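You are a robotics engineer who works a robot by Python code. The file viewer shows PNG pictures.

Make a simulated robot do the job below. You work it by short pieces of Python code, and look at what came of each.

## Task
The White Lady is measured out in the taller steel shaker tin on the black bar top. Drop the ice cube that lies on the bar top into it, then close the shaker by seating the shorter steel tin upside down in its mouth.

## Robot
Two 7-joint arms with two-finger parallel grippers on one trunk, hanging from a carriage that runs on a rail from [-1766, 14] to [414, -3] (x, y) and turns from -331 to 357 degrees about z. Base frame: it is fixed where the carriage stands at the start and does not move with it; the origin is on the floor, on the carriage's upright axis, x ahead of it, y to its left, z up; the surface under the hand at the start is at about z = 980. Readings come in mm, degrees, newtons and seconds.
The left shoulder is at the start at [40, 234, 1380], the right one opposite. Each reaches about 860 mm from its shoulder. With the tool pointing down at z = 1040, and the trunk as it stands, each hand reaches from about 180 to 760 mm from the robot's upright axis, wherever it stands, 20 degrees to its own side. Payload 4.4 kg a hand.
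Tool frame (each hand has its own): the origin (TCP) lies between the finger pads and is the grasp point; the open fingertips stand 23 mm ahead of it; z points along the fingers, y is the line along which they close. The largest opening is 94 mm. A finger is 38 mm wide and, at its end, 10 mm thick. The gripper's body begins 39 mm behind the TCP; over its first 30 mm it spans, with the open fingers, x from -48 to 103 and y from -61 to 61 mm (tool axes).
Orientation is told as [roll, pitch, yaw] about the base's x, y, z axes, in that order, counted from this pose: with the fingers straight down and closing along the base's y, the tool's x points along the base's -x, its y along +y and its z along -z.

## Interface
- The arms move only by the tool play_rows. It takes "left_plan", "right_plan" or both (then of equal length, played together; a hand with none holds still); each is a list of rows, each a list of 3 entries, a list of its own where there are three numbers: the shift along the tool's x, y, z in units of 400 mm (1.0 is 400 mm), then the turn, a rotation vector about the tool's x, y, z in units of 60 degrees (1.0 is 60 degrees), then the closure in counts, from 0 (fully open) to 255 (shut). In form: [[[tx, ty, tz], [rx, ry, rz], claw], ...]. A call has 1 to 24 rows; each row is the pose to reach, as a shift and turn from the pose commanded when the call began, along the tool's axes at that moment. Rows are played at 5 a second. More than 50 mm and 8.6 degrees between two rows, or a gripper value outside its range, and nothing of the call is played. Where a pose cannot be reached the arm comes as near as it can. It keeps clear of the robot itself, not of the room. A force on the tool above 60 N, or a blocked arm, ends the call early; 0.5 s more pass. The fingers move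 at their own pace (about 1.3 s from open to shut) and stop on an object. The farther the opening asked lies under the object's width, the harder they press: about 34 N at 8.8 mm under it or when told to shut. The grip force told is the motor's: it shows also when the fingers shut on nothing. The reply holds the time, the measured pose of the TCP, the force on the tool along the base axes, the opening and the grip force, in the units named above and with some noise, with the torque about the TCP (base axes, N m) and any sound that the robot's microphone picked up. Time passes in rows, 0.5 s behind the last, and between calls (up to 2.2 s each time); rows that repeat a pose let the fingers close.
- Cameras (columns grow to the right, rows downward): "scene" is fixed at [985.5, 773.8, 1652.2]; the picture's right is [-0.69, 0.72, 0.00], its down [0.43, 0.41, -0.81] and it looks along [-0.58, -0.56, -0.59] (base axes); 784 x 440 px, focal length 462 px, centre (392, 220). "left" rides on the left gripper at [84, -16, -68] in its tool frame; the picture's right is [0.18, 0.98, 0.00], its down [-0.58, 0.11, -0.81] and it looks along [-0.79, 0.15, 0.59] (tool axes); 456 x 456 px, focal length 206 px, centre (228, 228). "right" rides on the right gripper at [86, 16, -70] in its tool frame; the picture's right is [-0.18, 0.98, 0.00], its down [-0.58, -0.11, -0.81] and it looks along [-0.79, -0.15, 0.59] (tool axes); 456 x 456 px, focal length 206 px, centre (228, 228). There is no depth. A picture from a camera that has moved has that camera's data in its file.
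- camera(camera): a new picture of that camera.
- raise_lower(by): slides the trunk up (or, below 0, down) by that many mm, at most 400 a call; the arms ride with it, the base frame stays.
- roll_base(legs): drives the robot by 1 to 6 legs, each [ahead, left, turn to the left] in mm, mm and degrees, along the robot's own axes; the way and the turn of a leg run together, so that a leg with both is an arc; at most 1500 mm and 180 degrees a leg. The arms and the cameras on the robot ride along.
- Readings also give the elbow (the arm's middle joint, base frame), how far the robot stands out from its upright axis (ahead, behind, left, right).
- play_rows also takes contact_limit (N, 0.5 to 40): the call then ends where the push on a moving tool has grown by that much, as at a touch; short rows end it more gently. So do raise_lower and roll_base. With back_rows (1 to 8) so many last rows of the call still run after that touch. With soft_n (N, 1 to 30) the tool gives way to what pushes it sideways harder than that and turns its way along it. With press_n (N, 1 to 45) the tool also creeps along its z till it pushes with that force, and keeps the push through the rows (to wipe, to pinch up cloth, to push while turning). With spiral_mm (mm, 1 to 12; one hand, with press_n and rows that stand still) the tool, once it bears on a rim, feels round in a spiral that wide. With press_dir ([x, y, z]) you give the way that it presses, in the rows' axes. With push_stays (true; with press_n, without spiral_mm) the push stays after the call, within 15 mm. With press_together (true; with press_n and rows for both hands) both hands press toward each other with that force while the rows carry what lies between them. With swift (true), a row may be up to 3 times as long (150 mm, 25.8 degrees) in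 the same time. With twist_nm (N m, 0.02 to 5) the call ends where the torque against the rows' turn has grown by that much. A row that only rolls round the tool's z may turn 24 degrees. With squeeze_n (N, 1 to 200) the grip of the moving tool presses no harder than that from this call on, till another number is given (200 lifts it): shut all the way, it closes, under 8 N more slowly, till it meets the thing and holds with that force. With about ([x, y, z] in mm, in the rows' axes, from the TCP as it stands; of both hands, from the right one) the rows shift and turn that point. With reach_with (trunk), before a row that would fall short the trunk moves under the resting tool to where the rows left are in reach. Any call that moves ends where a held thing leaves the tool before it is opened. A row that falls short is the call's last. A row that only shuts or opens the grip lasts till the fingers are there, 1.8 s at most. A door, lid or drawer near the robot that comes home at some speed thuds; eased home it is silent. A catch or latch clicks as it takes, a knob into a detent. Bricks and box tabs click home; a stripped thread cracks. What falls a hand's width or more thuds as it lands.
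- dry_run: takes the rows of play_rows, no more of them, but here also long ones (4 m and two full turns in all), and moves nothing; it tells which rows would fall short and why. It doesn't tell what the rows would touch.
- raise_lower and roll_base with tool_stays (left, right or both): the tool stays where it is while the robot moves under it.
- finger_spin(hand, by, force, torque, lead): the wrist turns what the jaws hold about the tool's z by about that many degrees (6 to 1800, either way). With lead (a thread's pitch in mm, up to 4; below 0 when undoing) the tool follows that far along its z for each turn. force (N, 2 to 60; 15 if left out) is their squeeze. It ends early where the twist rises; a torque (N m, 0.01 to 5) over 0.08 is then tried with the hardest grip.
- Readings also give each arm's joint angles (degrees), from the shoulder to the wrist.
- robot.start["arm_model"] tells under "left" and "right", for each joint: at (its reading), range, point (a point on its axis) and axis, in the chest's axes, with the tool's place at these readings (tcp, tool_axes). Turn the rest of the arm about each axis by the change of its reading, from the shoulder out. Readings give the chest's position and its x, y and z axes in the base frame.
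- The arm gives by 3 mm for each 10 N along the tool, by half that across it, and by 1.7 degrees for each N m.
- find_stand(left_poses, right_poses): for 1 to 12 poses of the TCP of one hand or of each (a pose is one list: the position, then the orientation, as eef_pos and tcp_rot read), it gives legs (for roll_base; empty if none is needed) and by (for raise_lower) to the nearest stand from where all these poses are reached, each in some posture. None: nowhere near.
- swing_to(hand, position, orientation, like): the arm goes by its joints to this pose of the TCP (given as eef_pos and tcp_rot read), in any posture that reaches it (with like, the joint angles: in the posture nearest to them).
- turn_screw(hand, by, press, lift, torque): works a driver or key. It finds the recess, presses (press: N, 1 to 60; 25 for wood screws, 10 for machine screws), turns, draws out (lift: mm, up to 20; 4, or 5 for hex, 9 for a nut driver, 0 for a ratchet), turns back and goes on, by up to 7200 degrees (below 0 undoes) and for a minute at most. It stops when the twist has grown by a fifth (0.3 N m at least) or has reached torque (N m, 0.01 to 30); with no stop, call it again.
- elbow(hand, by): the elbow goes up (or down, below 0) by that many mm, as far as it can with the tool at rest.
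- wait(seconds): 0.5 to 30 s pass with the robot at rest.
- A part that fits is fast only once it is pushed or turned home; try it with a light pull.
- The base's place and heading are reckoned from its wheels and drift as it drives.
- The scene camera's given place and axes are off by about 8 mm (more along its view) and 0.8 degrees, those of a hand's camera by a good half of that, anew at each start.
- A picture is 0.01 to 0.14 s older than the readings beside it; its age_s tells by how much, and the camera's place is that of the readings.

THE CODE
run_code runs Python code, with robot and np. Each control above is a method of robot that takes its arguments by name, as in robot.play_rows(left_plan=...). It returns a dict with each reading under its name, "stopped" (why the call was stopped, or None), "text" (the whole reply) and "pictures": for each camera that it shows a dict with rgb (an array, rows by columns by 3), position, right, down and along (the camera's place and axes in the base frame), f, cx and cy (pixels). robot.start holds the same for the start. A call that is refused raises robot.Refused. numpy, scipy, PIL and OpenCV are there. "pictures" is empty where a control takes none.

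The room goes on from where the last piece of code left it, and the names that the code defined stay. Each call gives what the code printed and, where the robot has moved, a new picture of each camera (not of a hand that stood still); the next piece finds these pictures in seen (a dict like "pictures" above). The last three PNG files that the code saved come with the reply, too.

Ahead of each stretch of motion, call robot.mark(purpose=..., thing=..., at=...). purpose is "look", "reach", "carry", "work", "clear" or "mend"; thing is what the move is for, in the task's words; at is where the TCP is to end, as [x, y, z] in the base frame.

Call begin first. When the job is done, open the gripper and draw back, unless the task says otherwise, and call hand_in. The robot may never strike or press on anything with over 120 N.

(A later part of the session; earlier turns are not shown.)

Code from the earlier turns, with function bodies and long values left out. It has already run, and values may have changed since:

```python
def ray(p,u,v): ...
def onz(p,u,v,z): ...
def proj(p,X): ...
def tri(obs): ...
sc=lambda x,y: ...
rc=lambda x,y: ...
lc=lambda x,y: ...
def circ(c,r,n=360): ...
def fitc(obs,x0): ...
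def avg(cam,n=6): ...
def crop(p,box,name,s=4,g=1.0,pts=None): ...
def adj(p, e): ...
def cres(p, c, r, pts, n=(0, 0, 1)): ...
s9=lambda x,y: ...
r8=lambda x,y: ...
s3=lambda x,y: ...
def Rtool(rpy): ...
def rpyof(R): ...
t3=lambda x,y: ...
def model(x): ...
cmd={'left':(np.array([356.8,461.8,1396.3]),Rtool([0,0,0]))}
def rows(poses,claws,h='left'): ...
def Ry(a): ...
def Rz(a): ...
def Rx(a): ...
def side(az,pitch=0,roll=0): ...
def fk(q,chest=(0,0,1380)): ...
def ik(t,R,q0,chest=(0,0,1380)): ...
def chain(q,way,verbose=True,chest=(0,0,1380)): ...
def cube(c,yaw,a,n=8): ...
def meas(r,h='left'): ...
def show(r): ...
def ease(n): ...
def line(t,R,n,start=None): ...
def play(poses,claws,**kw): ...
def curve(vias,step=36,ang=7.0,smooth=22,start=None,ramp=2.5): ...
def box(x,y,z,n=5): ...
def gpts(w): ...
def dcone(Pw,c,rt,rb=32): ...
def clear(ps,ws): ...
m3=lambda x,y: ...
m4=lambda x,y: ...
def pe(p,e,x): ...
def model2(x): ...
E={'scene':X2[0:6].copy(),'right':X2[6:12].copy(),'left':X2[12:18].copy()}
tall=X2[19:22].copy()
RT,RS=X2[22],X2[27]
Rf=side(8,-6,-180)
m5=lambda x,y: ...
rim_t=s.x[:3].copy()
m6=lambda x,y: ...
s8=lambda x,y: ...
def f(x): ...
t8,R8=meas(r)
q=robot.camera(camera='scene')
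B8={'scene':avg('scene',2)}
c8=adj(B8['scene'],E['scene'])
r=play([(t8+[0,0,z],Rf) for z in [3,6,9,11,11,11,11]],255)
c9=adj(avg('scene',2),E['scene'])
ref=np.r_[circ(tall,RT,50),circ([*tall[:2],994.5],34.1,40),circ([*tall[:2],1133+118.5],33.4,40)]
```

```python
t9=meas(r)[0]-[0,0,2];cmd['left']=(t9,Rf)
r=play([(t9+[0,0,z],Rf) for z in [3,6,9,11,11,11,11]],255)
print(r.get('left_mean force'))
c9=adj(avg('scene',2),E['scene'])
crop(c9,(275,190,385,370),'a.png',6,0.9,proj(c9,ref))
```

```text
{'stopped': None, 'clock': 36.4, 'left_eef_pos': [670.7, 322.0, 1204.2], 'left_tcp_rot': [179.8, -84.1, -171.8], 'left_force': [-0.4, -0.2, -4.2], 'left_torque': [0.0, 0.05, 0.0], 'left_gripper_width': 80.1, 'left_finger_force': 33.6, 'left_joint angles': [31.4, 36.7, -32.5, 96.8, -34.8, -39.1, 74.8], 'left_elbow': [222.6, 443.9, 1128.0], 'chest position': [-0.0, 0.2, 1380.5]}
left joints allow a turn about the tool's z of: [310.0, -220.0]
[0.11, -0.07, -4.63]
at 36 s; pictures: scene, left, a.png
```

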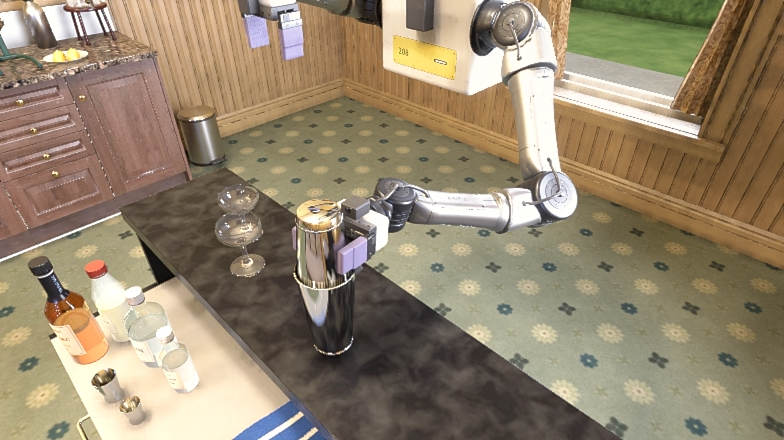

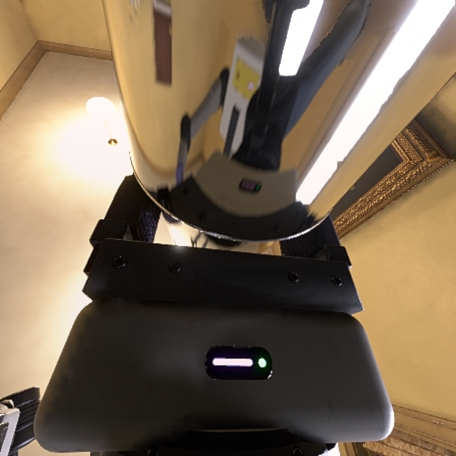

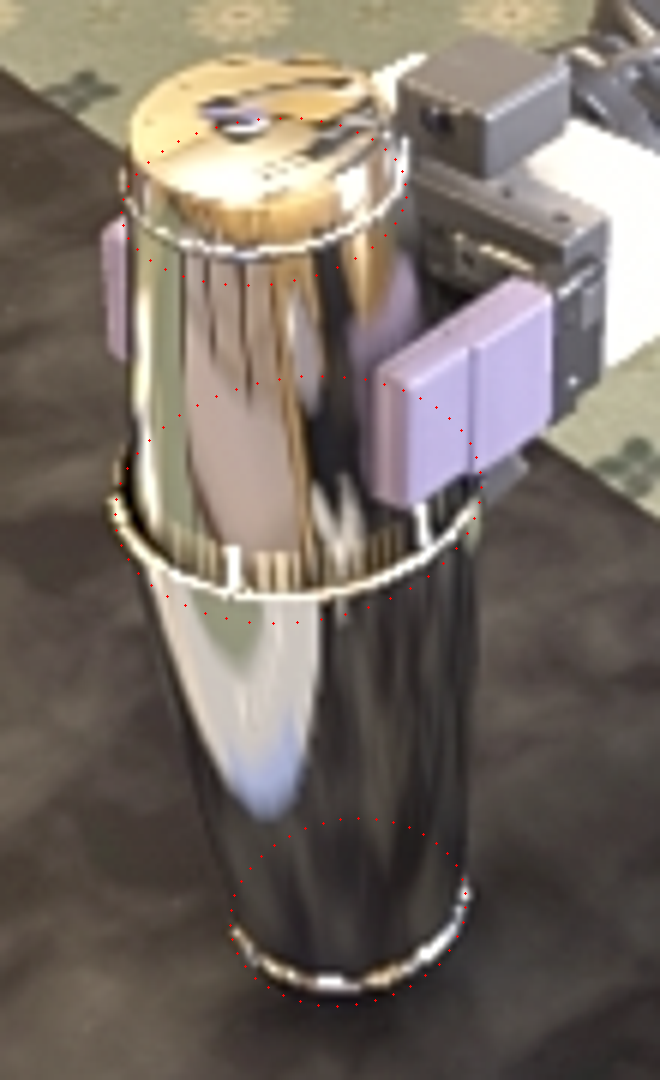

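```python
t10=cmd['left'][0]
robot.mark(purpose='carry',thing='closed shaker',at=(t10-[0,0,8.5]).tolist())
r=play([(t10-[0,0,z],Rf) for z in [2.5,5,7,8.5]],255)
if r['left_force'][2]>-2.8:
    bk=np.array([np.cos(np.radians(8)),np.sin(np.radians(8)),0]);t11=cmd['left'][0];te=t11-bk*130+[0,0,50]
    robot.mark(purpose='clear',thing='closed shaker',at=te.tolist())
    ps=[cmd['left']]*3+curve([(t11-bk*60+[0,0,12],Rf),(te,Rf)],step=28,smooth=12)
    d=robot.dry_run(left_plan=rows(ps,0));print(d['text'])
    if 'every row' in d['text']: r=play(ps,0)
    c9=adj(avg('scene',2),E['scene'])
    crop(c9,(200,170,460,440),'a.png',4,0.9,proj(c9,ref))
    crop(avg('right',2),(140,20,456,240),'b.png',4,0.8)
```

```text
{'stopped': None, 'clock': 37.4, 'left_eef_pos': [670.4, 322.8, 1196.7], 'left_tcp_rot': [179.7, -84.0, -171.8], 'left_force': [-0.7, 1.1, -2.1], 'left_torque': [-0.08, 0.12, -0.01], 'left_gripper_width': 80.1, 'left_finger_force': 33.7, 'left_joint angles': [30.6, 36.2, -32.0, 96.1, -36.2, -38.3, 75.6], 'left_elbow': [217.7, 442.8, 1127.0], 'chest position': [-0.0, 0.2, 1380.5]}
left joints allow a turn about the tool's z of: [310.0, -220.0]
every row is in reach
{'stopped': None, 'clock': 40.5, 'left_eef_pos': [541.0, 304.3, 1245.9], 'left_tcp_rot': [-180.0, -84.2, -172.1], 'left_force': [0.2, 0.2, 0.2], 'left_torque': [-0.03, -0.02, -0.03], 'left_gripper_width': 93.7, 'left_finger_force': 0.0, 'left_joint angles': [19.2, 47.0, -29.4, 125.9, -29.7, -56.0, 70.3], 'left_elbow': [155.1, 498.4, 1136.7], 'chest position': [0.3, 0.2, 1380.7]}
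left joints allow a turn about the tool's z of: [280.0, -180.0]
at 41 s; pictures: scene, left, a.png, b.png
```

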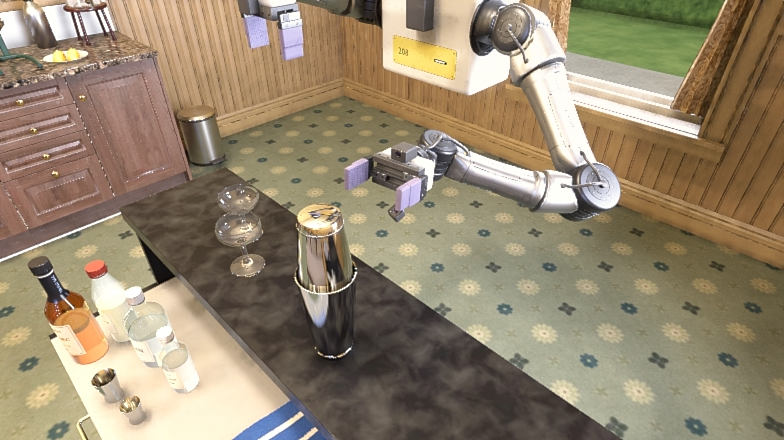

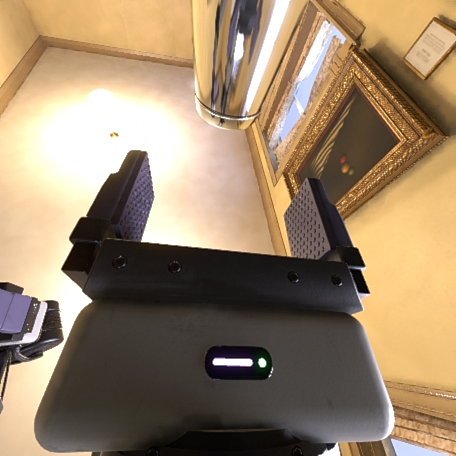

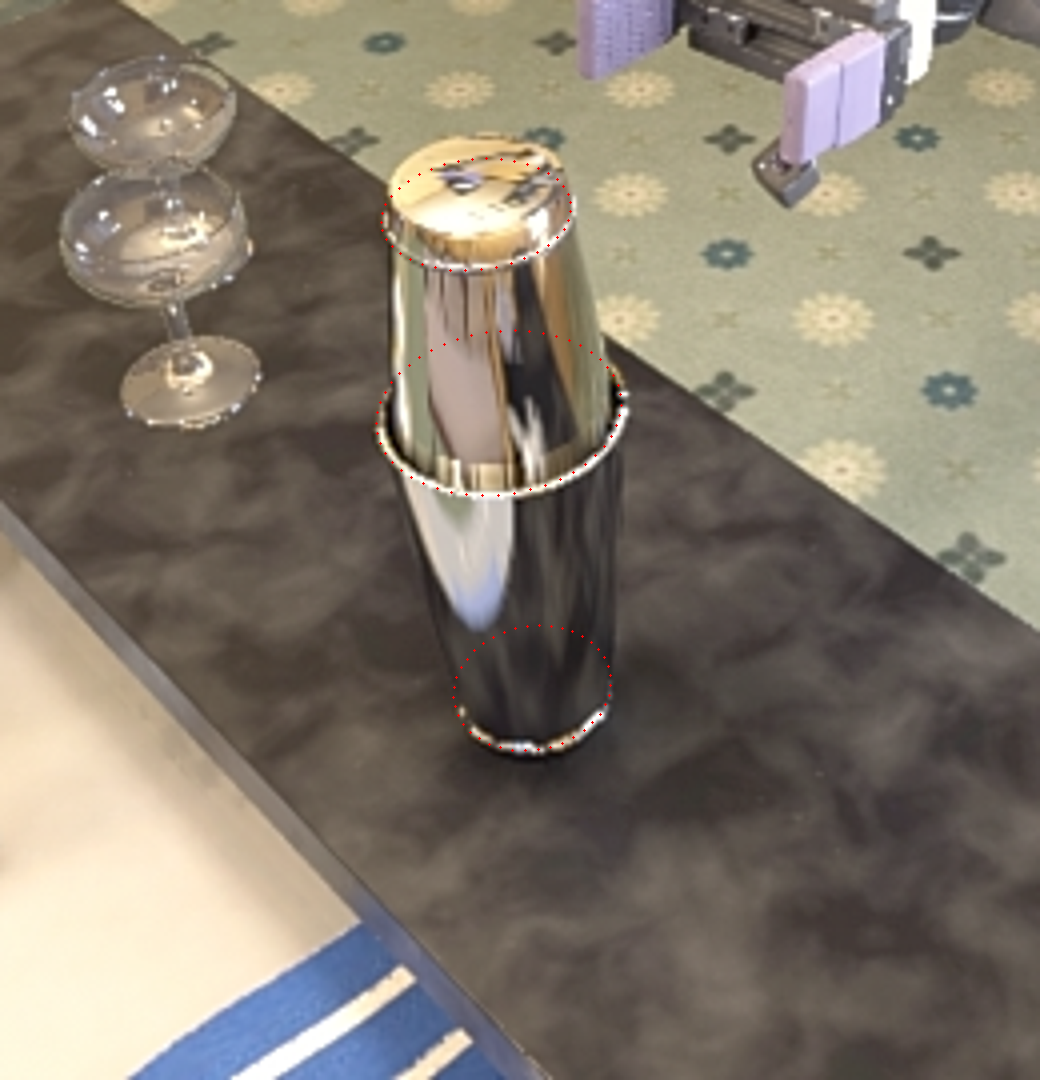

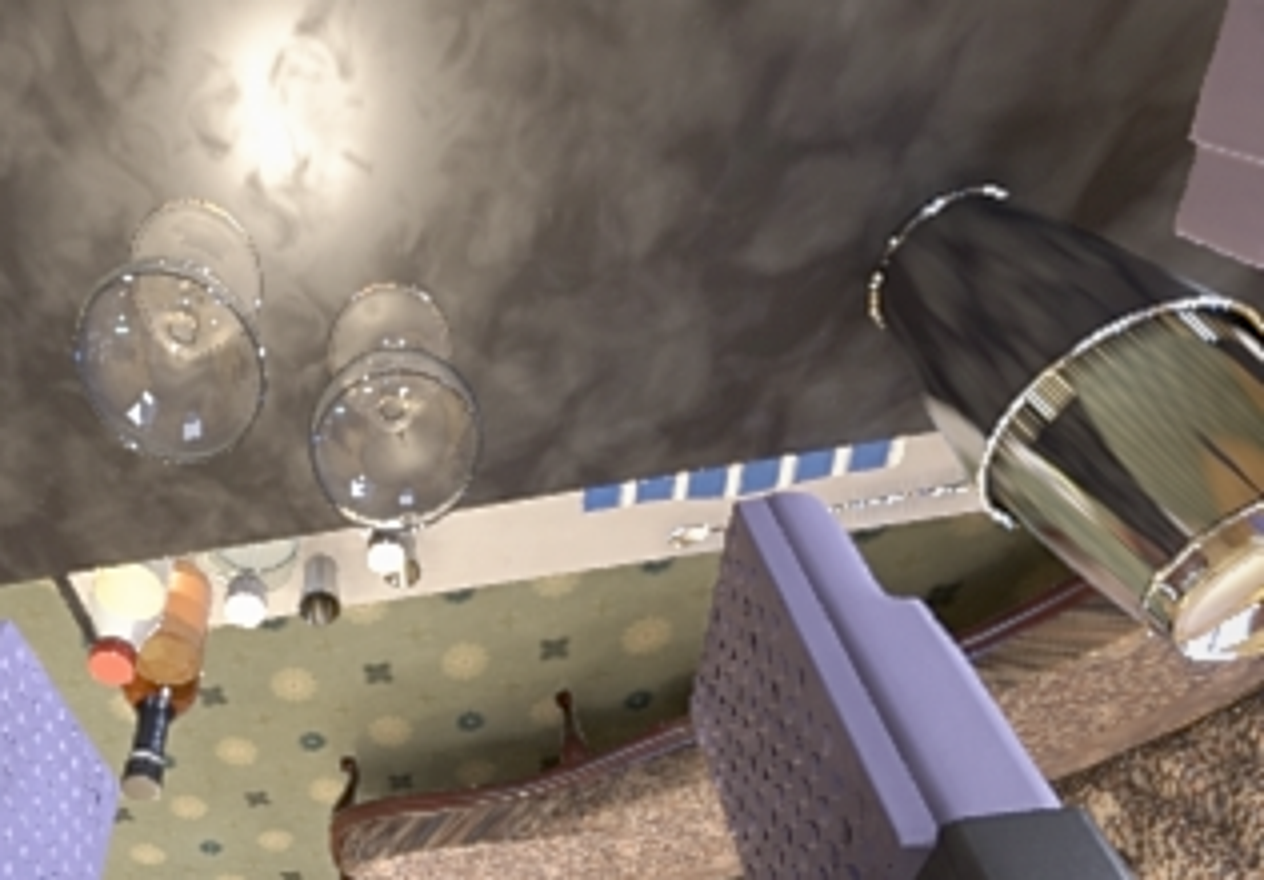

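Request:
hand_in()

```text
Handed in.
```

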